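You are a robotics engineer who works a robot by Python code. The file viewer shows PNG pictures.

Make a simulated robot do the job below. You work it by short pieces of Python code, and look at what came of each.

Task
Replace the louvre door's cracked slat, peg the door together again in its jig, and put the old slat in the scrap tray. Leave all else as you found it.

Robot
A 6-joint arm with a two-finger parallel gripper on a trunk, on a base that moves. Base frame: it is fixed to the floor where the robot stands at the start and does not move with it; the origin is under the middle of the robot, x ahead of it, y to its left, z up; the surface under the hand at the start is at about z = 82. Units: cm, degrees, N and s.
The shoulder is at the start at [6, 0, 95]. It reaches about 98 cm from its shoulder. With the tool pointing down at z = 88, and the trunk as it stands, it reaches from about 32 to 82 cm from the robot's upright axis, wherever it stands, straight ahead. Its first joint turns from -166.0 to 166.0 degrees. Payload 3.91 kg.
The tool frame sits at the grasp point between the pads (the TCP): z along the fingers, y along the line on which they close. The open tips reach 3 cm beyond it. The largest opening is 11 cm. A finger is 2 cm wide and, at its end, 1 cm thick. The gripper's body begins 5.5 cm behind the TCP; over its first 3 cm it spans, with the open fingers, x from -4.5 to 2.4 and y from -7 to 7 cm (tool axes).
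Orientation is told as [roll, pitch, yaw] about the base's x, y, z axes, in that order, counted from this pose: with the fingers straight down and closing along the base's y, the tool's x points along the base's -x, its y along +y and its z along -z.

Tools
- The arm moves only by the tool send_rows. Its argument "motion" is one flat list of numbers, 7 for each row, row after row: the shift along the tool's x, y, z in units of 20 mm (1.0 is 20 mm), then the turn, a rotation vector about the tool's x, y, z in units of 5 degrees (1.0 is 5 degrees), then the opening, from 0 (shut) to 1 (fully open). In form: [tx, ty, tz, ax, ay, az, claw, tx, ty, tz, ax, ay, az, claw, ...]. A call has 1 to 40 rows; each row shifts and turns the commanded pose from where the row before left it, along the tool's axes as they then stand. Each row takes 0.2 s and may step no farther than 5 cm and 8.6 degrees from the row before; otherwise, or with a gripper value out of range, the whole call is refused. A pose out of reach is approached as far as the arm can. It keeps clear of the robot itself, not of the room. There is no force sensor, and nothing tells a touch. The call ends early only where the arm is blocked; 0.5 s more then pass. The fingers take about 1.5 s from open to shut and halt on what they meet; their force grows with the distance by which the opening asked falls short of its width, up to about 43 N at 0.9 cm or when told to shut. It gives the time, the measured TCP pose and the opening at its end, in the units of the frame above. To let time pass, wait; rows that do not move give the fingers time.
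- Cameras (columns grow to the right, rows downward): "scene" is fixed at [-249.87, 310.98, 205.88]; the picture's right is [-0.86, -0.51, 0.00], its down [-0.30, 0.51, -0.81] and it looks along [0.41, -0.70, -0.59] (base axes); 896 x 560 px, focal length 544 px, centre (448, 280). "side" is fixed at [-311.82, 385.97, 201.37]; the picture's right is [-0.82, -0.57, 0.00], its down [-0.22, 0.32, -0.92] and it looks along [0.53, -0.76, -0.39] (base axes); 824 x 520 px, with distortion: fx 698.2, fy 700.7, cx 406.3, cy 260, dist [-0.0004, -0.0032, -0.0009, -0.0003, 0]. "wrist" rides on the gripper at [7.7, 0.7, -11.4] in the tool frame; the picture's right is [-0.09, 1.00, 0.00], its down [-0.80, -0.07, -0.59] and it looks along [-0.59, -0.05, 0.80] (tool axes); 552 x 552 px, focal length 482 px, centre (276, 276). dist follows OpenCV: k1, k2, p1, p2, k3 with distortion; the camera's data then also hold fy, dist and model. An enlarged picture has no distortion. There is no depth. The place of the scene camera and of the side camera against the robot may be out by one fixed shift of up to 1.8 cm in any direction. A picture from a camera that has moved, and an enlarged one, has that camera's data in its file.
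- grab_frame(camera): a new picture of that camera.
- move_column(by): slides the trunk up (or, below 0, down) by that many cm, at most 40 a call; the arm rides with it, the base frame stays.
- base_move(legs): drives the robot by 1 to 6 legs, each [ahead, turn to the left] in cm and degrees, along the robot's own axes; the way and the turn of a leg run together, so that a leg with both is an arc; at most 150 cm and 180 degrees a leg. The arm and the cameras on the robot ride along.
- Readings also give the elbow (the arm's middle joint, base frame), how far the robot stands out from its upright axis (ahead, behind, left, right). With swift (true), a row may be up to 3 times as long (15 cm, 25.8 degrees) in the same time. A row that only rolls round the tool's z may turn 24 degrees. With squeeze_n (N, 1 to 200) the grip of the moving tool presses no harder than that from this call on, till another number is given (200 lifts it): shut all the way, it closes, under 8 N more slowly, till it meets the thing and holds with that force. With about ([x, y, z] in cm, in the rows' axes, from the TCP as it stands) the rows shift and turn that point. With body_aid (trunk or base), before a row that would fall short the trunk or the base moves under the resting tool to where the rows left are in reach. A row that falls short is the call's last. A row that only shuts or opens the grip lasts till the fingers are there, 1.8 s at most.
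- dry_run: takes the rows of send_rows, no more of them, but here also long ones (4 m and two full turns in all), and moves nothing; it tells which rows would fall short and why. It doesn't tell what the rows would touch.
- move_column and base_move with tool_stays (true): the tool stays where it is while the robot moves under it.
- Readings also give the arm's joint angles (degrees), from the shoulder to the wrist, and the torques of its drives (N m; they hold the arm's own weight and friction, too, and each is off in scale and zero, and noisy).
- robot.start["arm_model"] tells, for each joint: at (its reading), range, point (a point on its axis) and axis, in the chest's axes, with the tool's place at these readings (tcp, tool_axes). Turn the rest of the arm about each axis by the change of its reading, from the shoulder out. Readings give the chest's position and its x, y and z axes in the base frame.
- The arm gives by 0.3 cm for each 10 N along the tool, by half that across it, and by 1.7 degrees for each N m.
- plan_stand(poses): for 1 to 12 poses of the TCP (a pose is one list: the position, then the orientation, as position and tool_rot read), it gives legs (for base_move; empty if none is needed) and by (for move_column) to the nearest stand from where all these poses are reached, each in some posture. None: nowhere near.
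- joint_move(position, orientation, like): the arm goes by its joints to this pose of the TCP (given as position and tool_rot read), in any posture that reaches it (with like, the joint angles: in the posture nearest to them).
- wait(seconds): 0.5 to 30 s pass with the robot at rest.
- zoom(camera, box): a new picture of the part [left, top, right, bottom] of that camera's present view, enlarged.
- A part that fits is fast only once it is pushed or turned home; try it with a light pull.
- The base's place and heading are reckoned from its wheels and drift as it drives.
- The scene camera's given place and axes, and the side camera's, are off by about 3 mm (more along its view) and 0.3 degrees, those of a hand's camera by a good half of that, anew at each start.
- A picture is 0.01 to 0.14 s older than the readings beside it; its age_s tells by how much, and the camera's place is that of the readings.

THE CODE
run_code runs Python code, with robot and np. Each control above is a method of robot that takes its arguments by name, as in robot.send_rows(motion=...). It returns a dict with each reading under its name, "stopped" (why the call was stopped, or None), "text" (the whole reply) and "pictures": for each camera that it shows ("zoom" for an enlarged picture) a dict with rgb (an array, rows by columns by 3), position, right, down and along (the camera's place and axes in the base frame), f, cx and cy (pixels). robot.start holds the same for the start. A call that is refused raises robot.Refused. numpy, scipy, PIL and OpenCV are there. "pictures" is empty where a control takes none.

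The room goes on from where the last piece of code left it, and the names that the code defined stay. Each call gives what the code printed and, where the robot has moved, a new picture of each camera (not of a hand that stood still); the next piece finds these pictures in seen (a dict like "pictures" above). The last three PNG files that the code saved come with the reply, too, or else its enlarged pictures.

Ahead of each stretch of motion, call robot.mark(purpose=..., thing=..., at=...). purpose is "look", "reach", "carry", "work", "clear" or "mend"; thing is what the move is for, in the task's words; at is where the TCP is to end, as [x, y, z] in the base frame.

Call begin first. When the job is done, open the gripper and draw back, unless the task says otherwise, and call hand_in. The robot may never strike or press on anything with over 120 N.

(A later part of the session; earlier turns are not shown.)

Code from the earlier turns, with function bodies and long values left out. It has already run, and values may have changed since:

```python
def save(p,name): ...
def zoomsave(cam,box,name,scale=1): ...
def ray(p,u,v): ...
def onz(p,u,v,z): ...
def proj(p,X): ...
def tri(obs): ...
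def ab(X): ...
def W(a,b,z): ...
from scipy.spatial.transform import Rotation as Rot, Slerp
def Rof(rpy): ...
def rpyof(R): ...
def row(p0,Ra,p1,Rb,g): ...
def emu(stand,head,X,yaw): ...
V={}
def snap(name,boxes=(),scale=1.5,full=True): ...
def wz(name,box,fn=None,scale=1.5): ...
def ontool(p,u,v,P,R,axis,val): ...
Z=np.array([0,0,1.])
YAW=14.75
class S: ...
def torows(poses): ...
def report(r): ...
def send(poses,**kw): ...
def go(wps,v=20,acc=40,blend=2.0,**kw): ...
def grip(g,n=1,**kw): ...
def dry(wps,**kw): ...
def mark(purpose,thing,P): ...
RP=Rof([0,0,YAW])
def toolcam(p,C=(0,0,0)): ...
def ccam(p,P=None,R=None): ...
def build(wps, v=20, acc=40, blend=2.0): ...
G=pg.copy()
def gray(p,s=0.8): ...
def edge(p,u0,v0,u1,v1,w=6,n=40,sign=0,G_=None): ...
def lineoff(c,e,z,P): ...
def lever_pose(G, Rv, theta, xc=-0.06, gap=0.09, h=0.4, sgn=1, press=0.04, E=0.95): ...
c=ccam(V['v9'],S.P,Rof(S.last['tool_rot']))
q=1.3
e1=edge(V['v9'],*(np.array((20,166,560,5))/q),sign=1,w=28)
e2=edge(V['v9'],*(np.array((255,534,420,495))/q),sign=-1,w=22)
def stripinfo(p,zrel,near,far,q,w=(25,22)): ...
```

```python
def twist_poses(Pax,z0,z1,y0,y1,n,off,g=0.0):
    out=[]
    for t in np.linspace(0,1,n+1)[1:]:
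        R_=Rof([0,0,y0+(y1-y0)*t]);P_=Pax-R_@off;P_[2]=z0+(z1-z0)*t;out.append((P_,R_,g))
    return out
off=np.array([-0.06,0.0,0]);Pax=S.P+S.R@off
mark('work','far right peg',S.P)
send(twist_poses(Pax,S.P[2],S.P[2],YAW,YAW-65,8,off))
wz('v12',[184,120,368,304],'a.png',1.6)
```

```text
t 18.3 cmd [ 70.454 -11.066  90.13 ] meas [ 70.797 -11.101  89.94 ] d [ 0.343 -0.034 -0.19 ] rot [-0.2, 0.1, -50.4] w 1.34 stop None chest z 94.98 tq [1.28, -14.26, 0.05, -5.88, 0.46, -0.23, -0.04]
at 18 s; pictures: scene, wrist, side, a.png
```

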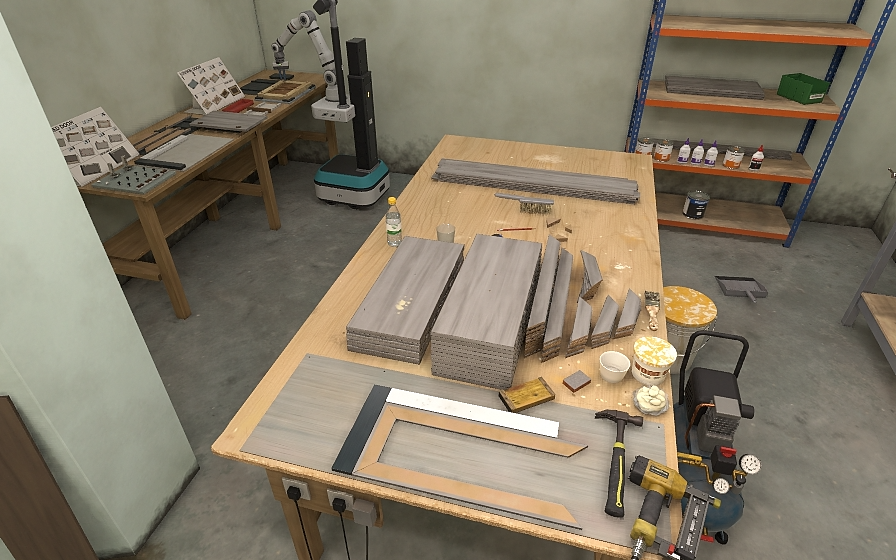

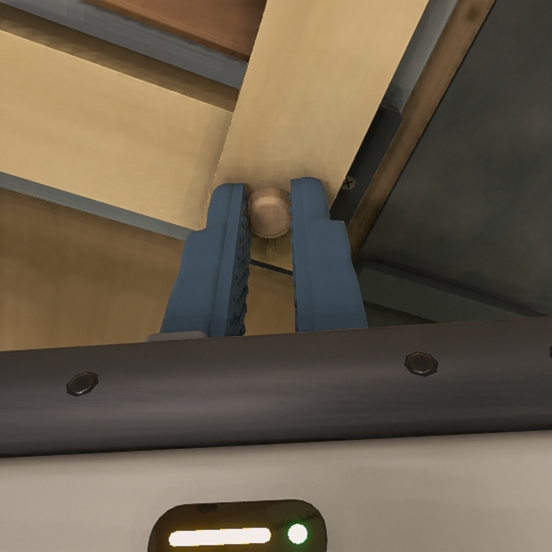

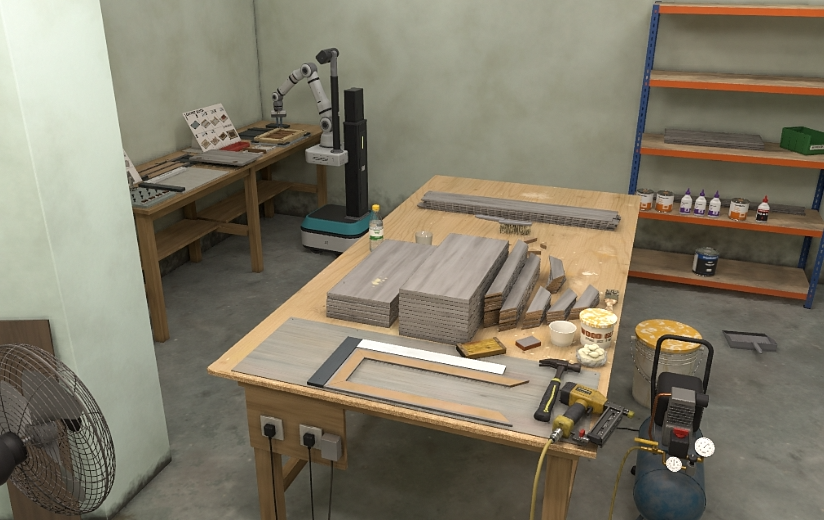

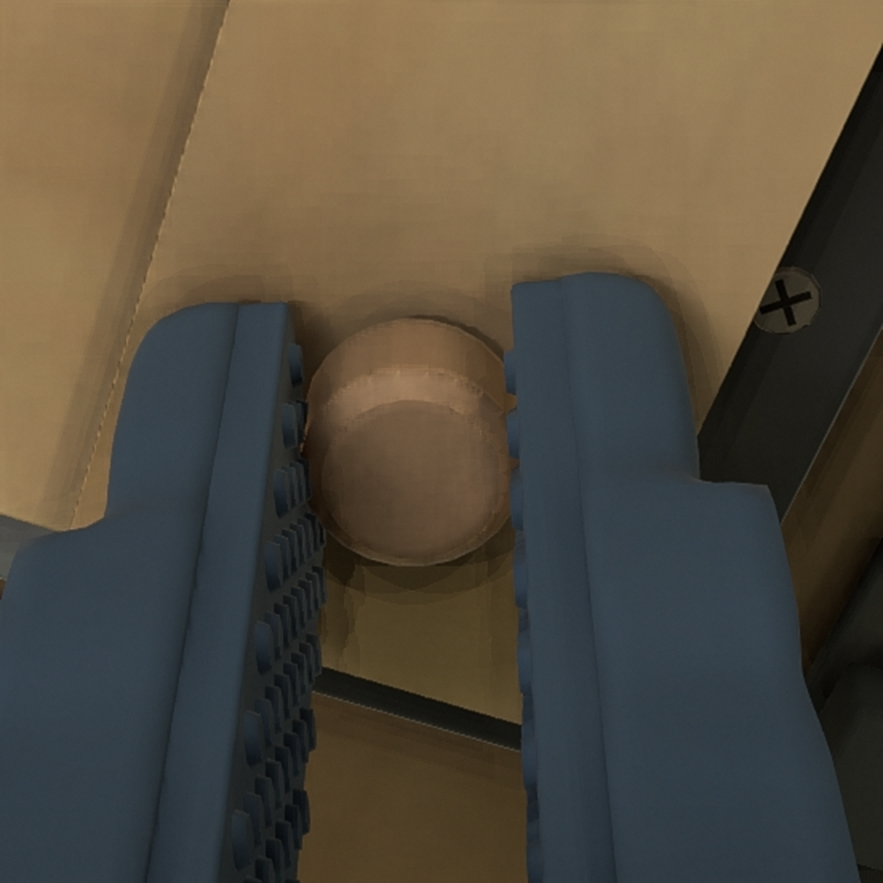

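```python
p=V['v12'];q=1.6;c=ccam(p,np.zeros(3),Rof([0,0,65.0*-1]))
eN=edge(p,*(np.array((225,10,140,300))/q),sign=0,w=3);eF=edge(p,*(np.array((875,60,705,425))/q),sign=0,w=4);eE=edge(p,*(np.array((330,669,515,722))/q),sign=0,w=4)
print(eN,eF,eE)
for z in (-3.09,-3.2,-3.3,-3.4):
    l1=lineoff(c,eN,z,0);l2=lineoff(c,eF,z,0);l3=lineoff(c,eE,z,0)
    print(z,np.round(l1,3),np.round(l2,3),np.round(l3,3))
print('peg',onz(c,416/q,481/q,-3.09+0.97),onz(c,416/q,481/q,-3.09+0.9))
c=ccam(V['v11'],np.zeros(3),Rof([0,0,0]));print('peg v11',onz(c,329/1.3,424/1.3,-3.09+0.97))
for nm in ('v3full',):
    p=V[nm];c=ccam(p,np.zeros(3),Rof([0,0,0]));print(onz(c,192,155,-3.09),onz(c,271,218.7-0.2,-3.09+.9))
c=ccam(V['v3'],np.zeros(3),Rof([0,0,0]));print('peg v3',onz(c,414/1.6,529/1.6,-3.09+0.9))
for nm,q_ in (('v3',1),('v10',1)):
    stripinfo(V[nm],-3.09,(20,148,860,70),(200,748,640,717),1.6,(8,8))
```

```text
(array([141.365,   6.473]), array([ 86.951, 187.335]), 0.23037589654689158) (array([547.058,  37.587]), array([439.369, 265.03 ]), 0.09017355683110964) (array([206.295, 417.973]), array([321.624, 452.097]), 0.10415305901184621)
-3.09 [  2.028 -89.586] [ -1.936 -89.501] [ 2.278 -0.019]
-3.2 [  2.025 -89.586] [ -1.969 -89.501] [ 2.352 -0.019]
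-3.3 [  2.023 -89.586] [ -1.999 -89.501] [ 2.418 -0.019]
-3.4 [  2.02  -89.586] [ -2.029 -89.501] [ 2.485 -0.019]
peg [ 0.018 -0.003 -2.12 ] [ 0.031 -0.041 -2.19 ]
peg v11 [-0.007 -0.015 -2.12 ]
[-1.977 -2.273 -3.09 ] [-0.011  0.027 -2.19 ]
peg v3 [ 0.082  0.026 -2.19 ]
[-1.941 90.344] [ 2.055 90.281] width 3.996 mid 0.057
[-1.965 89.997] [ 2.025 89.953] width 3.99 mid 0.03
at 18 s; pictures: none, as the robot has not moved
```

```python
Rv=S.R.copy()
PaxFR=W(70.46,-11.10,0)
def at_axis(Pax,R_,xc,z):
    P_=Pax-R_@np.array([xc,0,0]);P_[2]=z;return P_
G2=at_axis(PaxFR,Rv,-0.5,89.58)
mark('mend','far right peg, grip for levering',G2)
go([dict(P=np.r_[S.P[:2],89.75])],v=1.5)
grip(0.2)
go([dict(P=G2)],v=2)
wz('v13',[184,120,368,304],'a.png',1.6)
```

```text
t 19.0 cmd [ 70.454 -11.066  89.75 ] meas [ 70.708 -11.005  89.88 ] d [0.255 0.061 0.13 ] rot [-0.1, 0.0, -50.3] w 1.34 stop None chest z 94.97 tq [1.11, -14.46, -0.09, -5.86, 0.23, -0.09, 0.01]
t 19.5 cmd [ 70.454 -11.066  89.75 ] meas [ 70.785 -10.911  89.79 ] d [0.331 0.155 0.04 ] rot [-0.1, 0.0, -50.3] w 2.26 stop None chest z 94.98 tq [1.18, -13.64, -0.05, -4.96, 0.27, 0.06, -0.01]
t 20.3 cmd [ 70.249 -10.647  89.58 ] meas [ 70.587 -10.601  89.56 ] d [ 0.338  0.046 -0.02 ] rot [-0.1, -0.1, -50.3] w 2.26 stop None chest z 94.97 tq [1.31, -12.86, 0.05, -4.82, 0.22, 0.07, 0.05]
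at 20 s; pictures: scene, wrist, side, a.png
```

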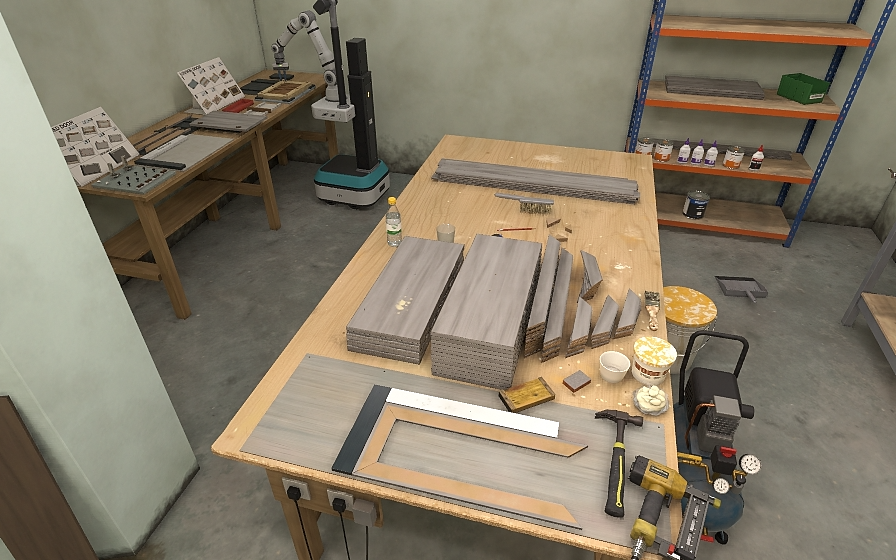

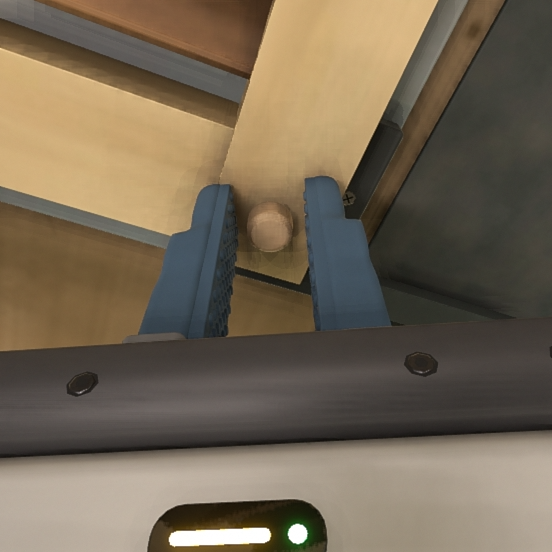

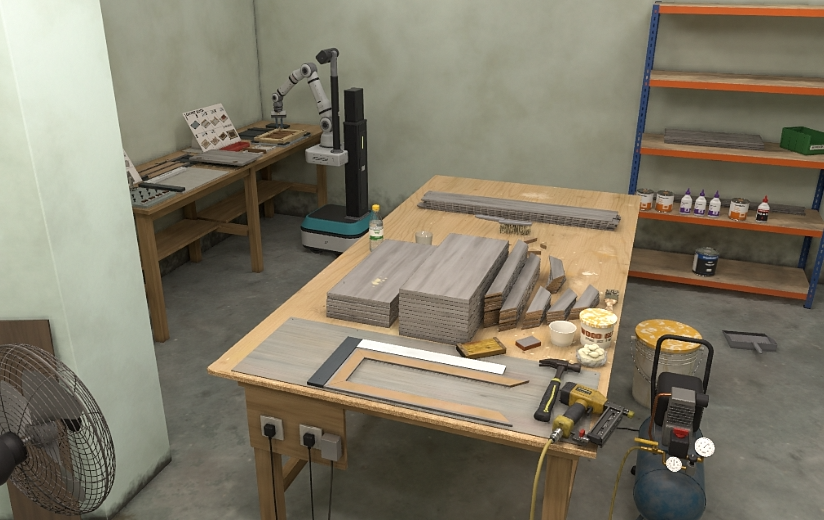

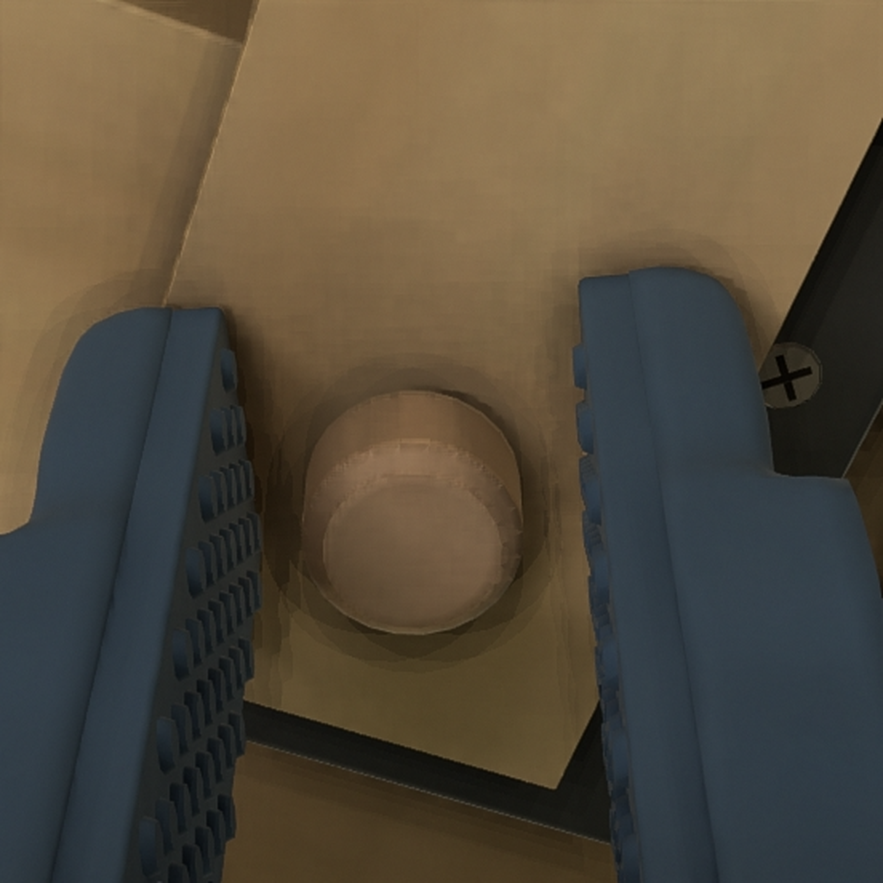

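```python
p=V['v13'];q=1.6;c=ccam(p,np.zeros(3),Rof([0,0,-65.0]))
eN=edge(p,*(np.array((256,10,168,290))/q),sign=0,w=3);eF=edge(p,*(np.array((875,135,785,330))/q),sign=0,w=4);eE=edge(p,*(np.array((260,705,545,785))/q),sign=0,w=4)
for z in (-3.0,-3.05,-3.1,-3.2):
    l1=lineoff(c,eN,z,0);l2=lineoff(c,eF,z,0);l3=lineoff(c,eE,z,0)
    print(z,np.round(l1,3),np.round(l2,3),np.round(l3,3),'hole b',-(l3[0]-2.30))
for h in (0.9,1.0,1.1,1.2): print(h,'peg',onz(c,412/q,552/q,-3.05+h))
```

```text
-3.0 [  1.864 -89.822] [ -2.108 -89.747] [2.715 0.131] hole b -0.41453745219577964
-3.05 [  1.862 -89.822] [ -2.124 -89.747] [2.75  0.131] hole b -0.44965245646341767
-3.1 [  1.86  -89.822] [ -2.14  -89.747] [2.785 0.131] hole b -0.48476746073105437
-3.2 [  1.856 -89.822] [ -2.172 -89.747] [2.855 0.131] hole b -0.55499746926633
0.9 peg [ 0.183 -0.549 -2.15 ]
1.0 peg [ 0.163 -0.49  -2.05 ]
1.1 peg [ 0.143 -0.432 -1.95 ]
1.2 peg [ 0.124 -0.373 -1.85 ]
at 20 s; pictures: none, as the robot has not moved
```

```python
G2=S.P+S.R@np.array([0,-0.05,0])
kw=dict(xc=-0.48,gap=0.07,h=0.53,press=0.05)
for t_ in (5,15,26):
    P_,R_,ri=lever_pose(G2,Rv,t_,**kw);print(t_,ab(P_),rpyof(R_),ri)
ps=[(*lever_pose(G2,Rv,t_,**kw)[:2],0.0) for t_ in (1.5,4,7,10,13,16,19,22,24.5,26)]
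print(robot.dry_run(motion=torows(ps))['text'])
mark('work','far right peg',ps[-1][0])
grip(0.0)
send(ps)
wz('v14',[184,120,368,304],'a.png',1.6)
zoomsave('scene',[255,62,305,93],'b.png',1.2)
```

```text
5 [ 70.111 -10.469  89.54 ] [ -0.    -5.   -50.25] 0.052882273251354084
15 [ 69.932 -10.087  89.604] [  0.   -15.   -50.25] 0.28443711458957577
26 [69.753 -9.703 89.573] [  0.   -26.   -50.25] 0.5103160012059975
every row is in reach
t 21.0 cmd [ 70.249 -10.647  89.58 ] meas [ 70.438 -10.696  89.53 ] d [ 0.189 -0.049 -0.05 ] rot [-0.1, -0.1, -50.2] w 1.34 stop None chest z 94.97 tq [1.33, -12.94, 0.01, -4.96, 0.25, 0.18, 0.03]
t 23.3 cmd [69.753 -9.703 89.573] meas [69.963 -9.671 89.65 ] d [0.21  0.031 0.077] rot [0.2, -25.5, -50.5] w 1.34 stop None chest z 94.98 tq [2.07, -10.85, -0.17, -4.91, -0.35, 0.1, -0.01]
at 23 s; pictures: scene, wrist, side, a.png, b.png
```

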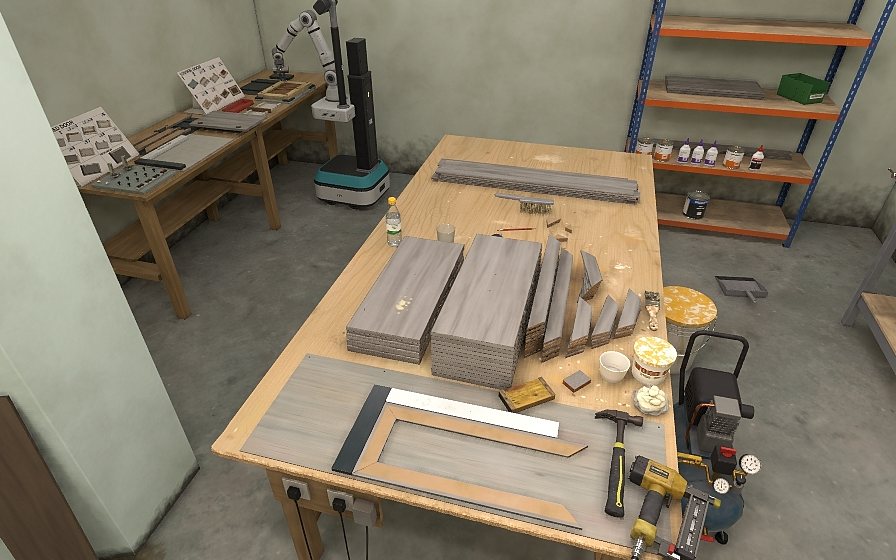

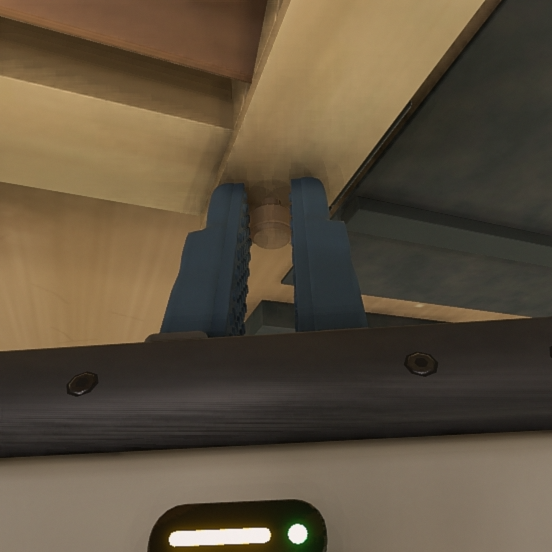

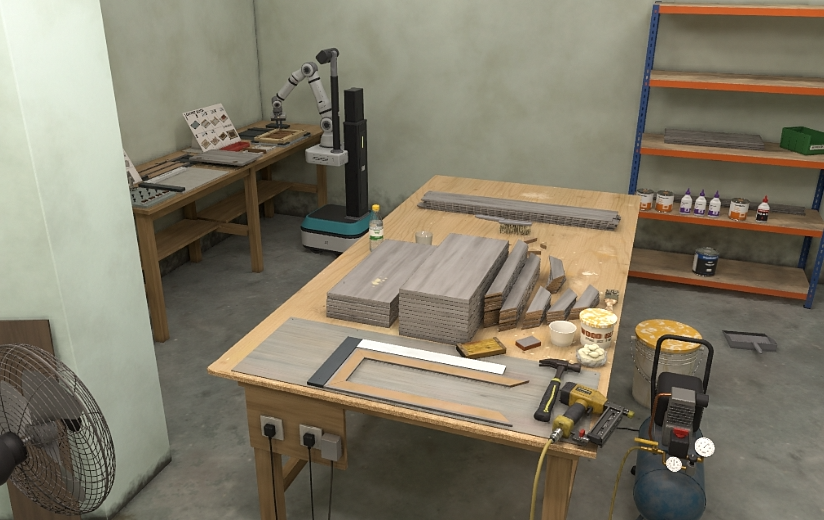

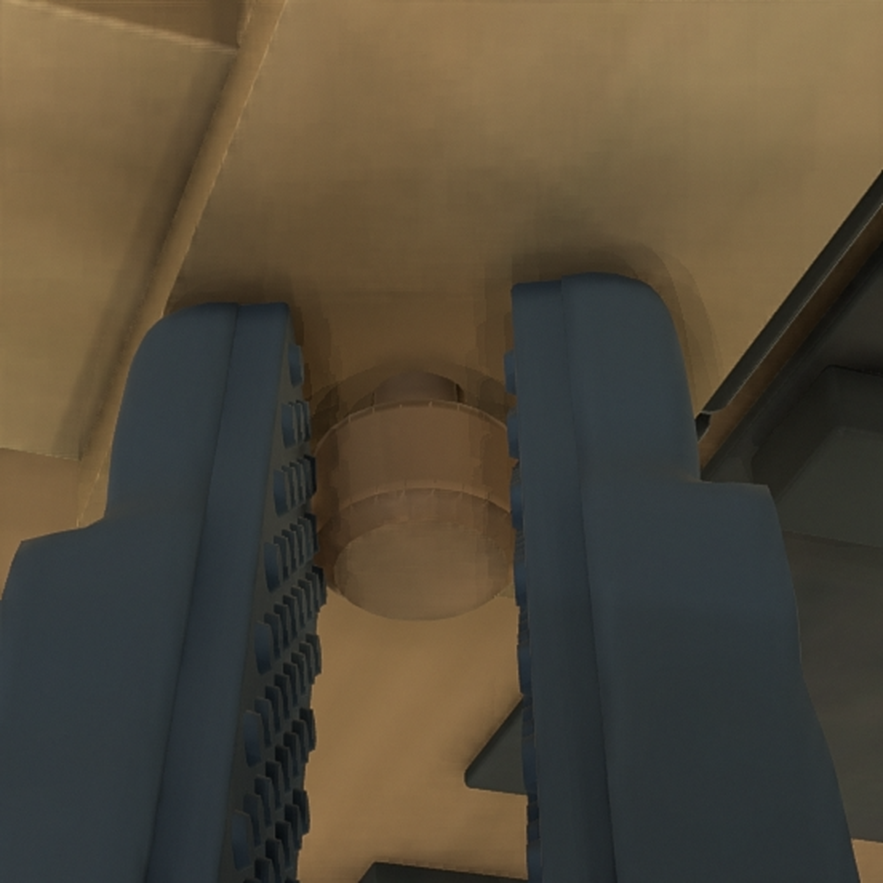

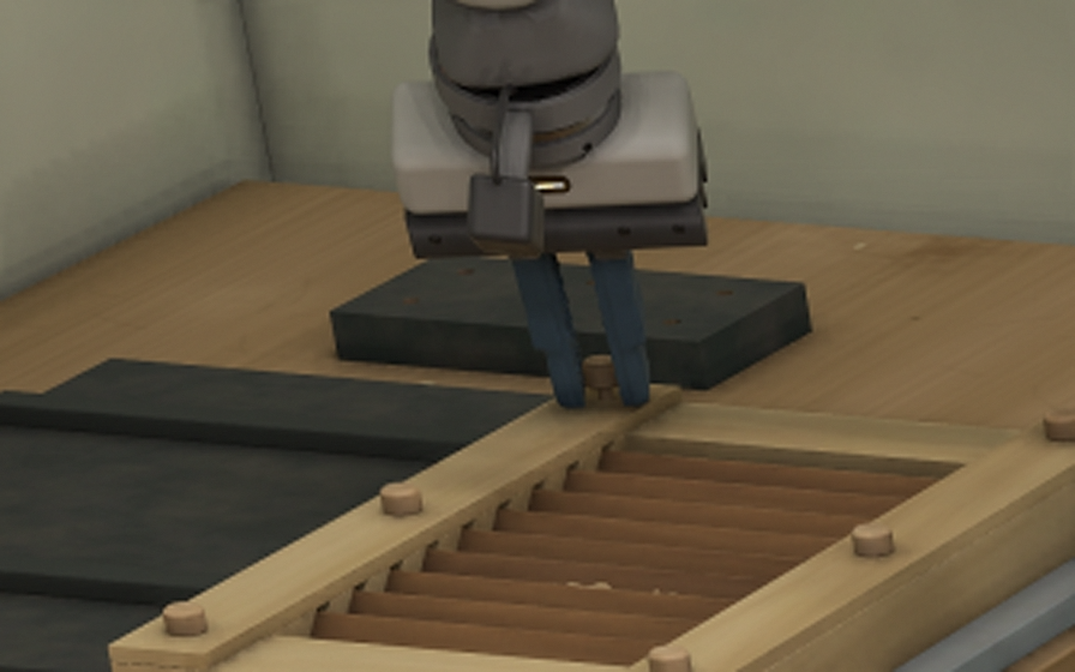

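```python
Cc=np.array([-0.48,0,3+0.07-0.53]);Cw=S.P+S.R@Cc
def about_poses(Cw,Cc,Rv,ths,dzs,sgn=1,g=0.0):
    out=[]
    for t_,dz in zip(ths,dzs):
        Rt=Rv@Rot.from_euler('y',-sgn*t_,degrees=True).as_matrix();out.append((Cw+Z*dz-Rt@Cc,Rt,g))
    return out
ps=about_poses(Cw,Cc,Rv,(24,20,15,10,5,1,-1,0,0,0),(0.03,0.05,0.08,0.1,0.12,0.15,0.2,0.3,0.42,0.55))
mark('work','far right peg',ps[-1][0])
send(ps)
wz('v15',[184,120,368,304],'a.png',1.6)
zoomsave('scene',[255,62,305,93],'b.png',1.2)
```

```text
t 25.5 cmd [ 70.203 -10.668  90.59 ] meas [ 70.531 -10.462  90.32 ] d [ 0.327  0.206 -0.27 ] rot [0.1, -0.3, -50.4] w 1.34 stop None chest z 94.97 tq [0.62, -14.34, -0.08, -5.82, 0.8, 0.07, -0.01]
at 26 s; pictures: scene, wrist, side, a.png, b.png
```

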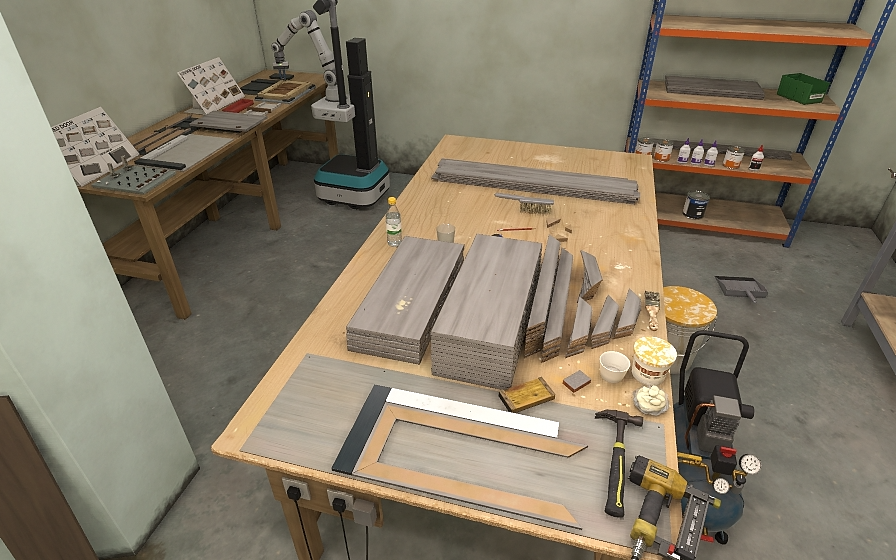

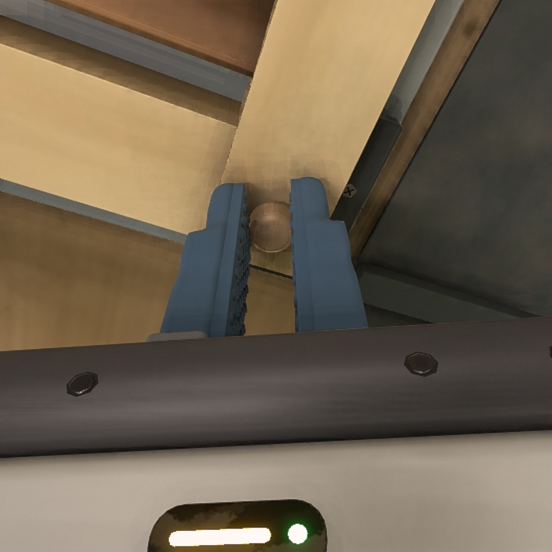

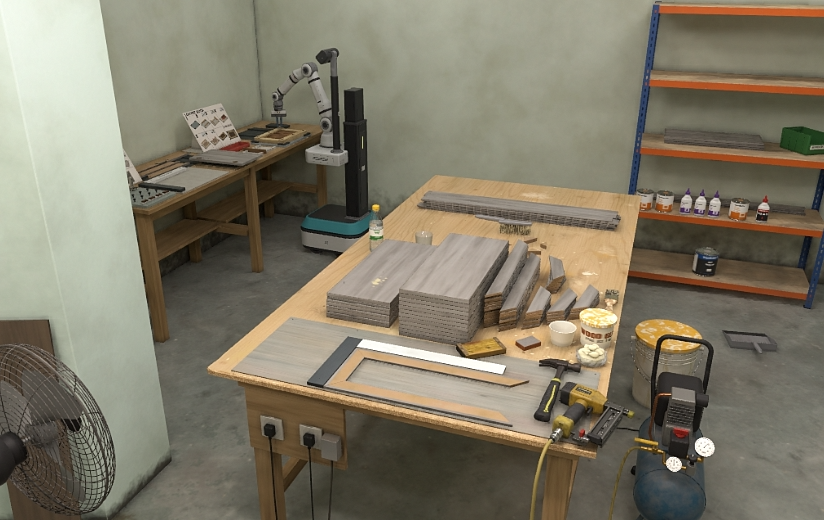

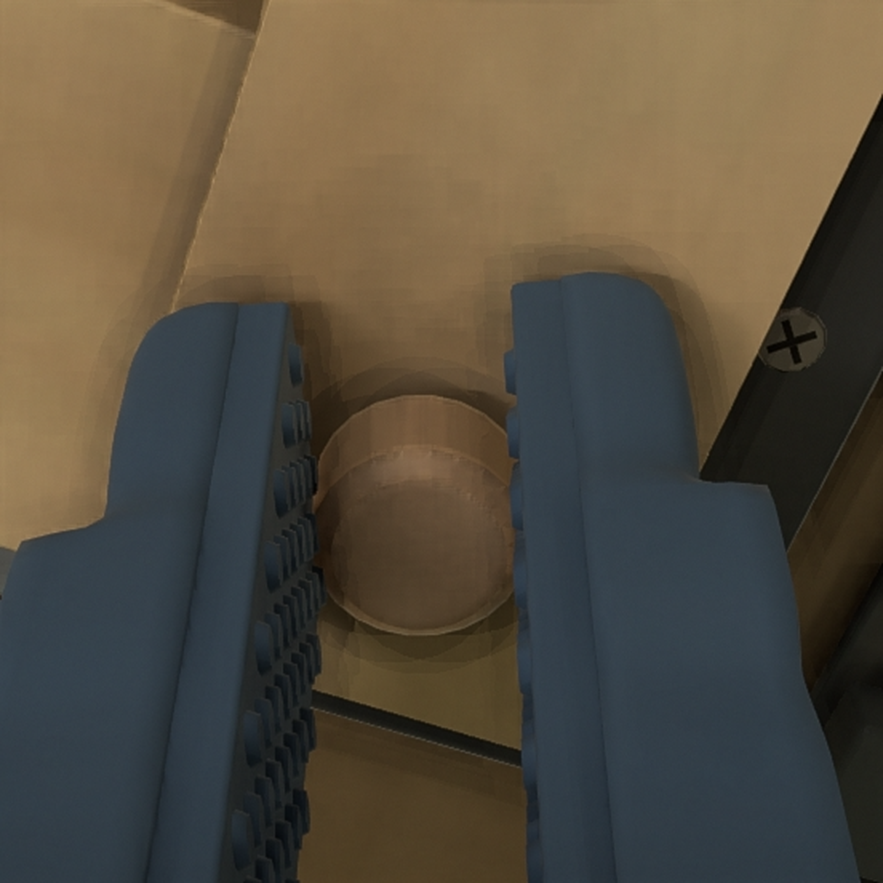

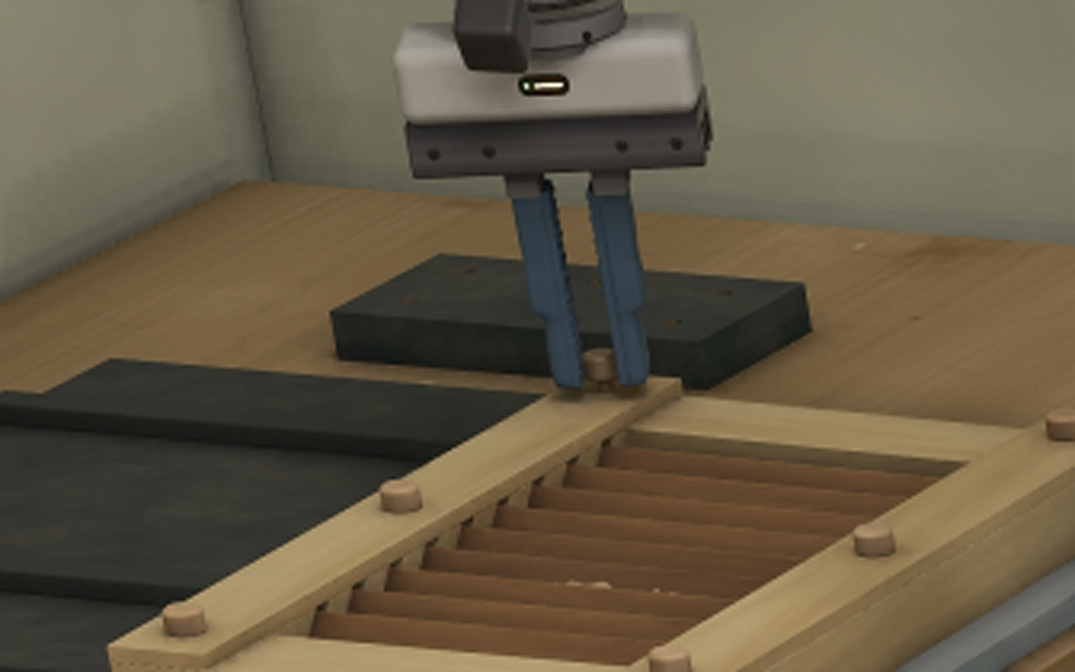

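```python
G3=at_axis(W(70.44,-11.13,0),Rv,-0.55,89.58)
mark('mend','far right peg, lower grip',G3)
go([dict(P=np.r_[S.P[:2],90.08])],v=1.5)
grip(0.2)
go([dict(P=G3)],v=2)
wz('v16',[184,120,368,304],'a.png',1.6)
zoomsave('scene',[255,62,305,93],'b.png',1.2)
```

```text
t 26.2 cmd [ 70.203 -10.668  90.08 ] meas [ 70.317 -10.644  90.16 ] d [0.114 0.024 0.08 ] rot [-0.1, 0.0, -50.4] w 1.34 stop None chest z 94.98 tq [1.2, -13.07, 0.03, -5.31, 0.18, 0.04, 0.06]
t 26.7 cmd [ 70.203 -10.668  90.08 ] meas [ 70.327 -10.646  90.14 ] d [0.124 0.022 0.06 ] rot [-0.1, 0.0, -50.4] w 2.27 stop None chest z 94.98 tq [1.23, -12.88, -0.07, -5.06, 0.29, 0.05, 0.01]
t 27.4 cmd [ 70.208 -10.632  89.58 ] meas [ 70.476 -10.592  89.51 ] d [ 0.268  0.039 -0.07 ] rot [-0.1, 0.0, -50.4] w 2.27 stop None chest z 94.97 tq [1.3, -12.98, -0.03, -4.93, 0.24, 0.05, 0.04]
at 27 s; pictures: scene, wrist, side, a.png, b.png
```

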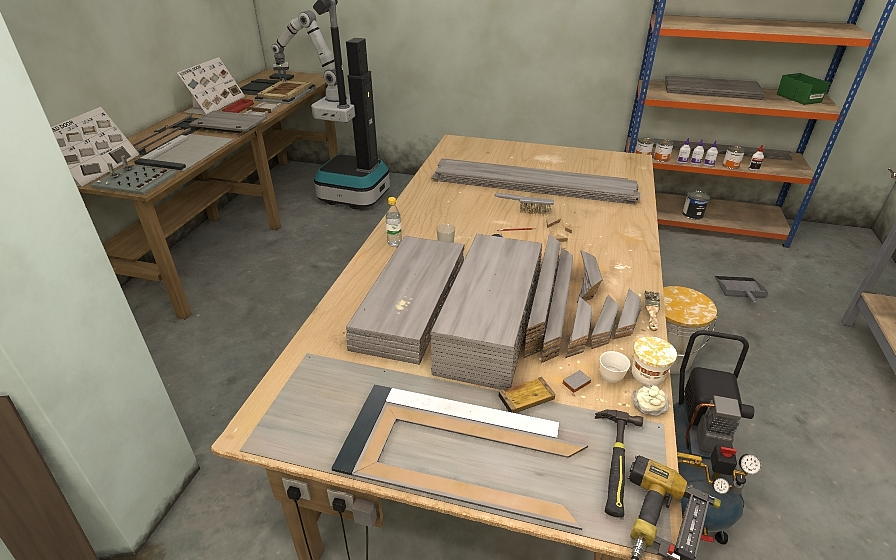

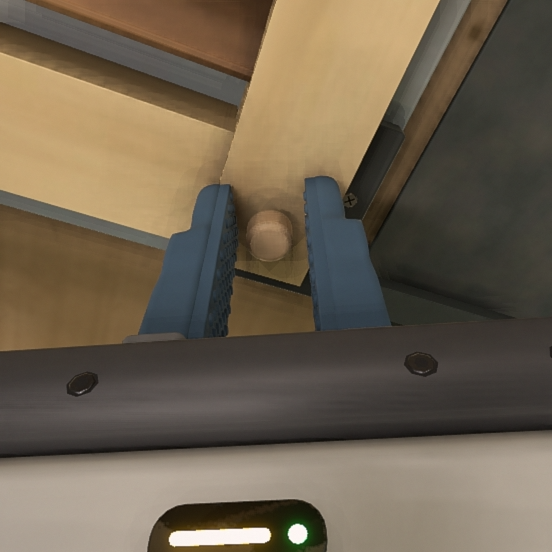

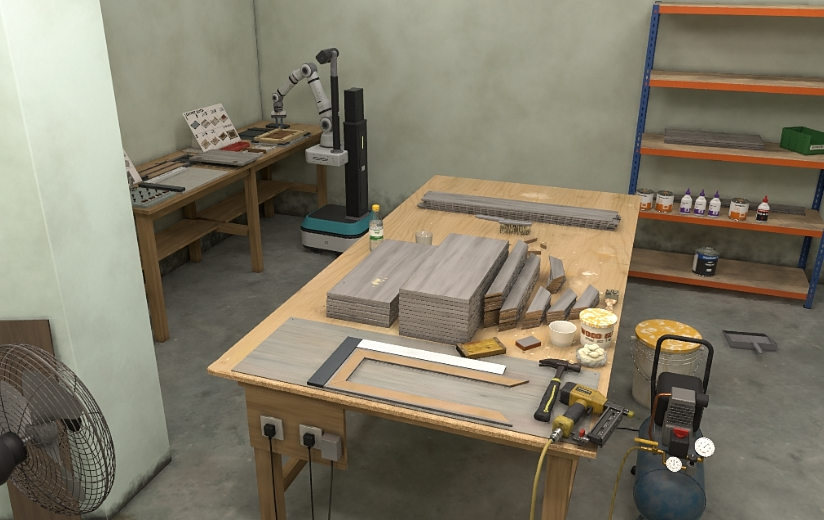

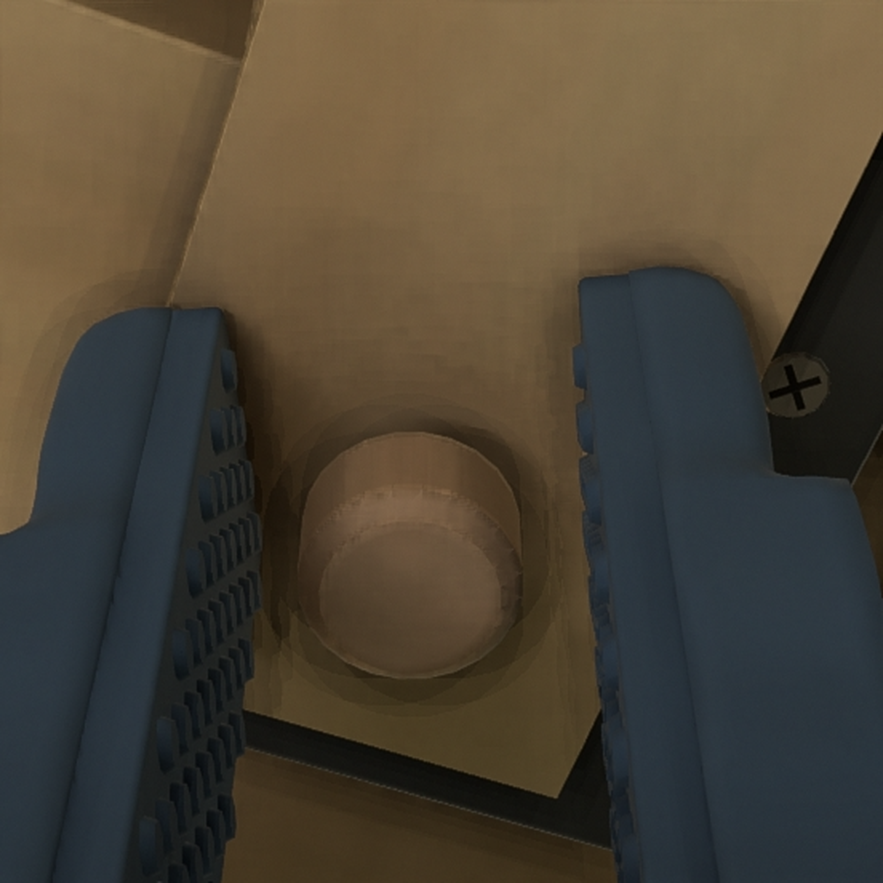

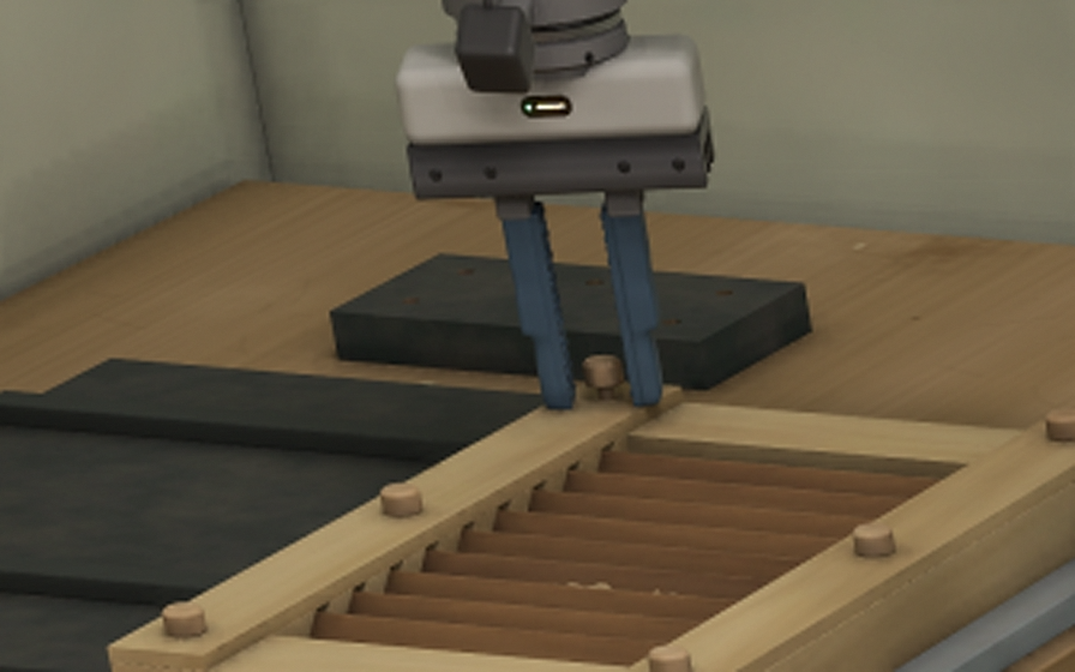

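```python
p=V['v16'];q=1.6;c=ccam(p,np.zeros(3),Rof([0,0,-65.0]))
eN=edge(p,*(np.array((260,10,172,295))/q),sign=0,w=3);eF=edge(p,*(np.array((875,150,785,340))/q),sign=0,w=4);eE=edge(p,*(np.array((260,714,545,795))/q),sign=0,w=4)
for z in (-3.0,-3.05):
    l1=lineoff(c,eN,z,0);l2=lineoff(c,eF,z,0);l3=lineoff(c,eE,z,0)
    print(z,np.round(l1,3),np.round(l2,3),np.round(l3,3),'hole b',-(l3[0]-2.30))
for h in (1.4,1.5,1.6): print(h,'peg',onz(c,409/q,598/q,-3.04+h),Rof([0,0,-65.0]).T@onz(c,409/q,598/q,-3.04+h))
G3=S.P+S.R@np.array([0,-0.06,0])
kw=dict(xc=-0.55,gap=0.04,h=0.95,press=0.05)
ps=[(*lever_pose(G3,Rv,t_,**kw)[:2],0.0) for t_ in (1.5,4,7,10,13,16,19,22,25,27.5,29)]
print(lever_pose(G3,Rv,29,**kw)[2],robot.dry_run(motion=torows(ps))['text'])
mark('work','far right peg',ps[-1][0])
grip(0.0)
send(ps)
wz('v17',[184,120,368,304],'a.png',1.6)
zoomsave('scene',[255,62,305,93],'b.png',1.2)
```

```text
-3.0 [  1.833 -89.766] [ -2.151 -89.725] [2.797 0.261] hole b -0.49683100307772854
-3.05 [  1.831 -89.766] [ -2.167 -89.725] [2.832 0.261] hole b -0.5322540609300552
1.4 peg [ 0.183 -0.593 -1.64 ] [-0.615 -0.085  1.64 ]
1.5 peg [ 0.162 -0.532 -1.54 ] [-0.551 -0.078  1.54 ]
1.6 peg [ 0.142 -0.471 -1.44 ] [-0.487 -0.07   1.44 ]
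0.5731183638663557 every row is in reach
t 28.2 cmd [ 70.208 -10.632  89.58 ] meas [ 70.476 -10.592  89.52 ] d [ 0.268  0.039 -0.06 ] rot [-0.1, 0.0, -50.4] w 1.33 stop None chest z 94.98 tq [1.12, -12.82, -0.01, -5.22, 0.3, -0.01, 0.03]
t 30.7 cmd [69.754 -9.801 89.574] meas [69.907 -9.688 89.65 ] d [0.153 0.113 0.076] rot [0.1, -28.6, -50.4] w 1.33 stop None chest z 94.97 tq [2.41, -11.12, -0.13, -4.33, -0.6, 0.37, -0.01]
at 31 s; pictures: scene, wrist, side, a.png, b.png
```

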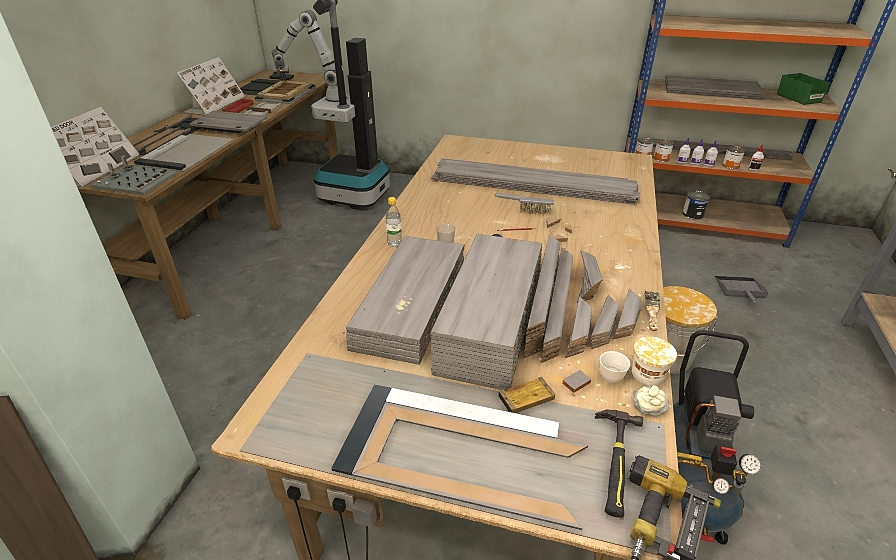

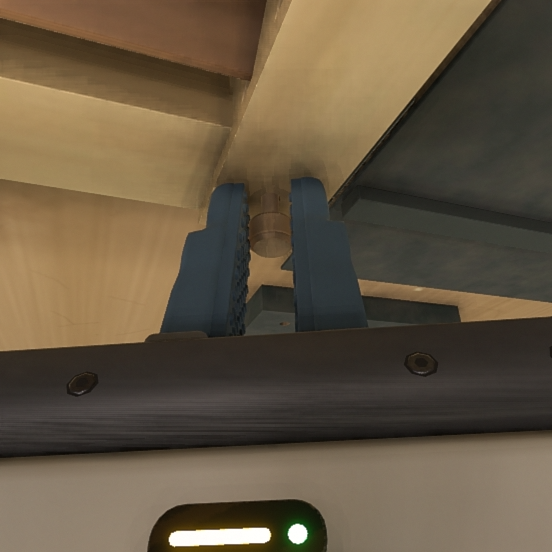

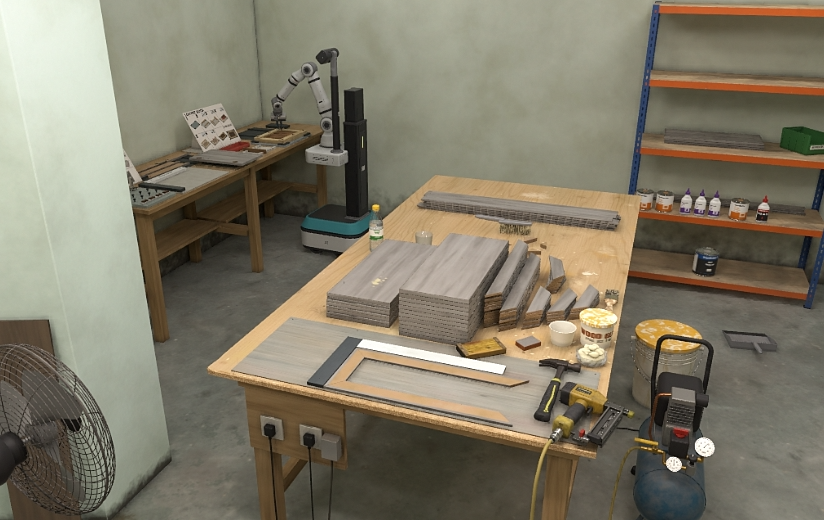

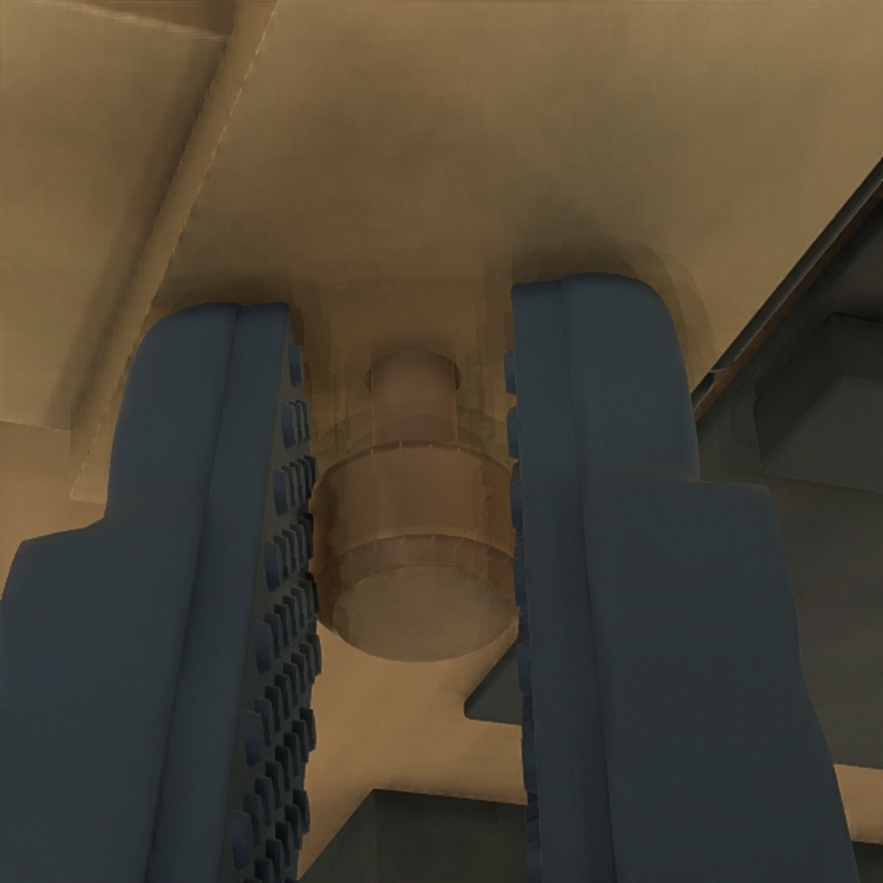

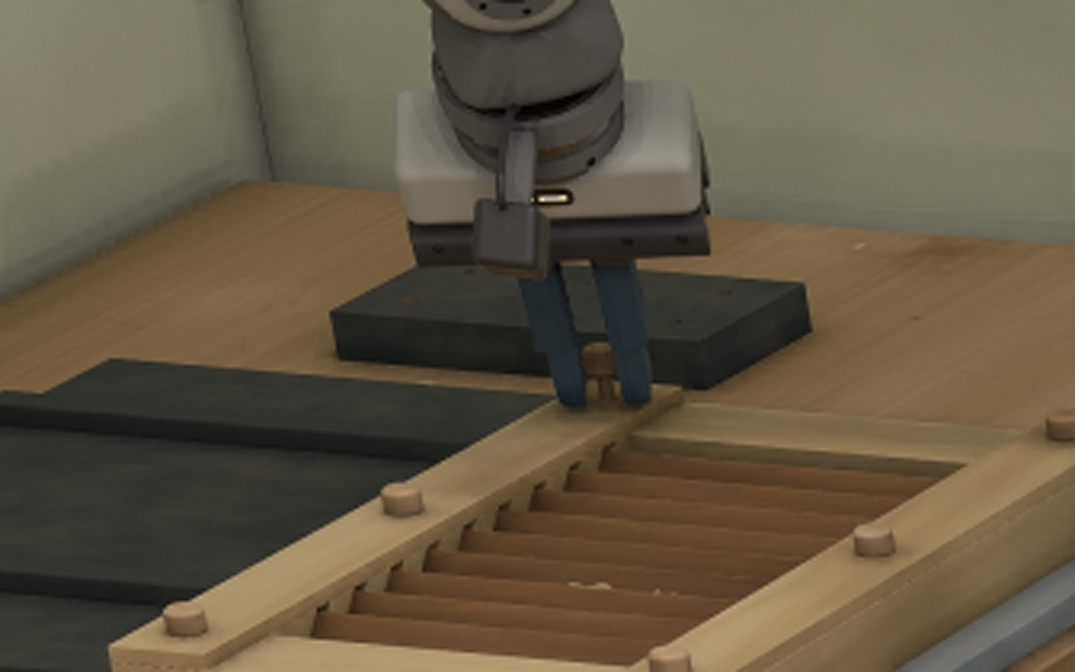

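```python
G4=W(70.45,-11.11,90.3)
mark('reach','far right peg',G4)
grip(0.22)
go([dict(P=G4,R=Rof([0,0,YAW-40]))],v=14)
wz('v18',[184,120,368,304],'a.png',1.6)
zoomsave('scene',[255,62,305,93],'b.png',1.2)
```

```text
t 31.5 cmd [69.754 -9.801 89.574] meas [69.895 -9.85  89.61 ] d [ 0.141 -0.049  0.036] rot [0.1, -29.1, -50.4] w 2.45 stop None chest z 94.98 tq [1.16, -10.06, 0.03, -3.73, -0.06, 0.07, 0.06]
t 33.9 cmd [ 70.45 -11.11  90.3 ] meas [ 70.571 -11.134  90.23 ] d [ 0.121 -0.024 -0.07 ] rot [0.0, 0.3, -25.3] w 2.45 stop None chest z 94.97 tq [1.18, -13.2, 0.01, -5.28, 0.19, 0.12, 0.06]
at 34 s; pictures: scene, wrist, side, a.png, b.png
```

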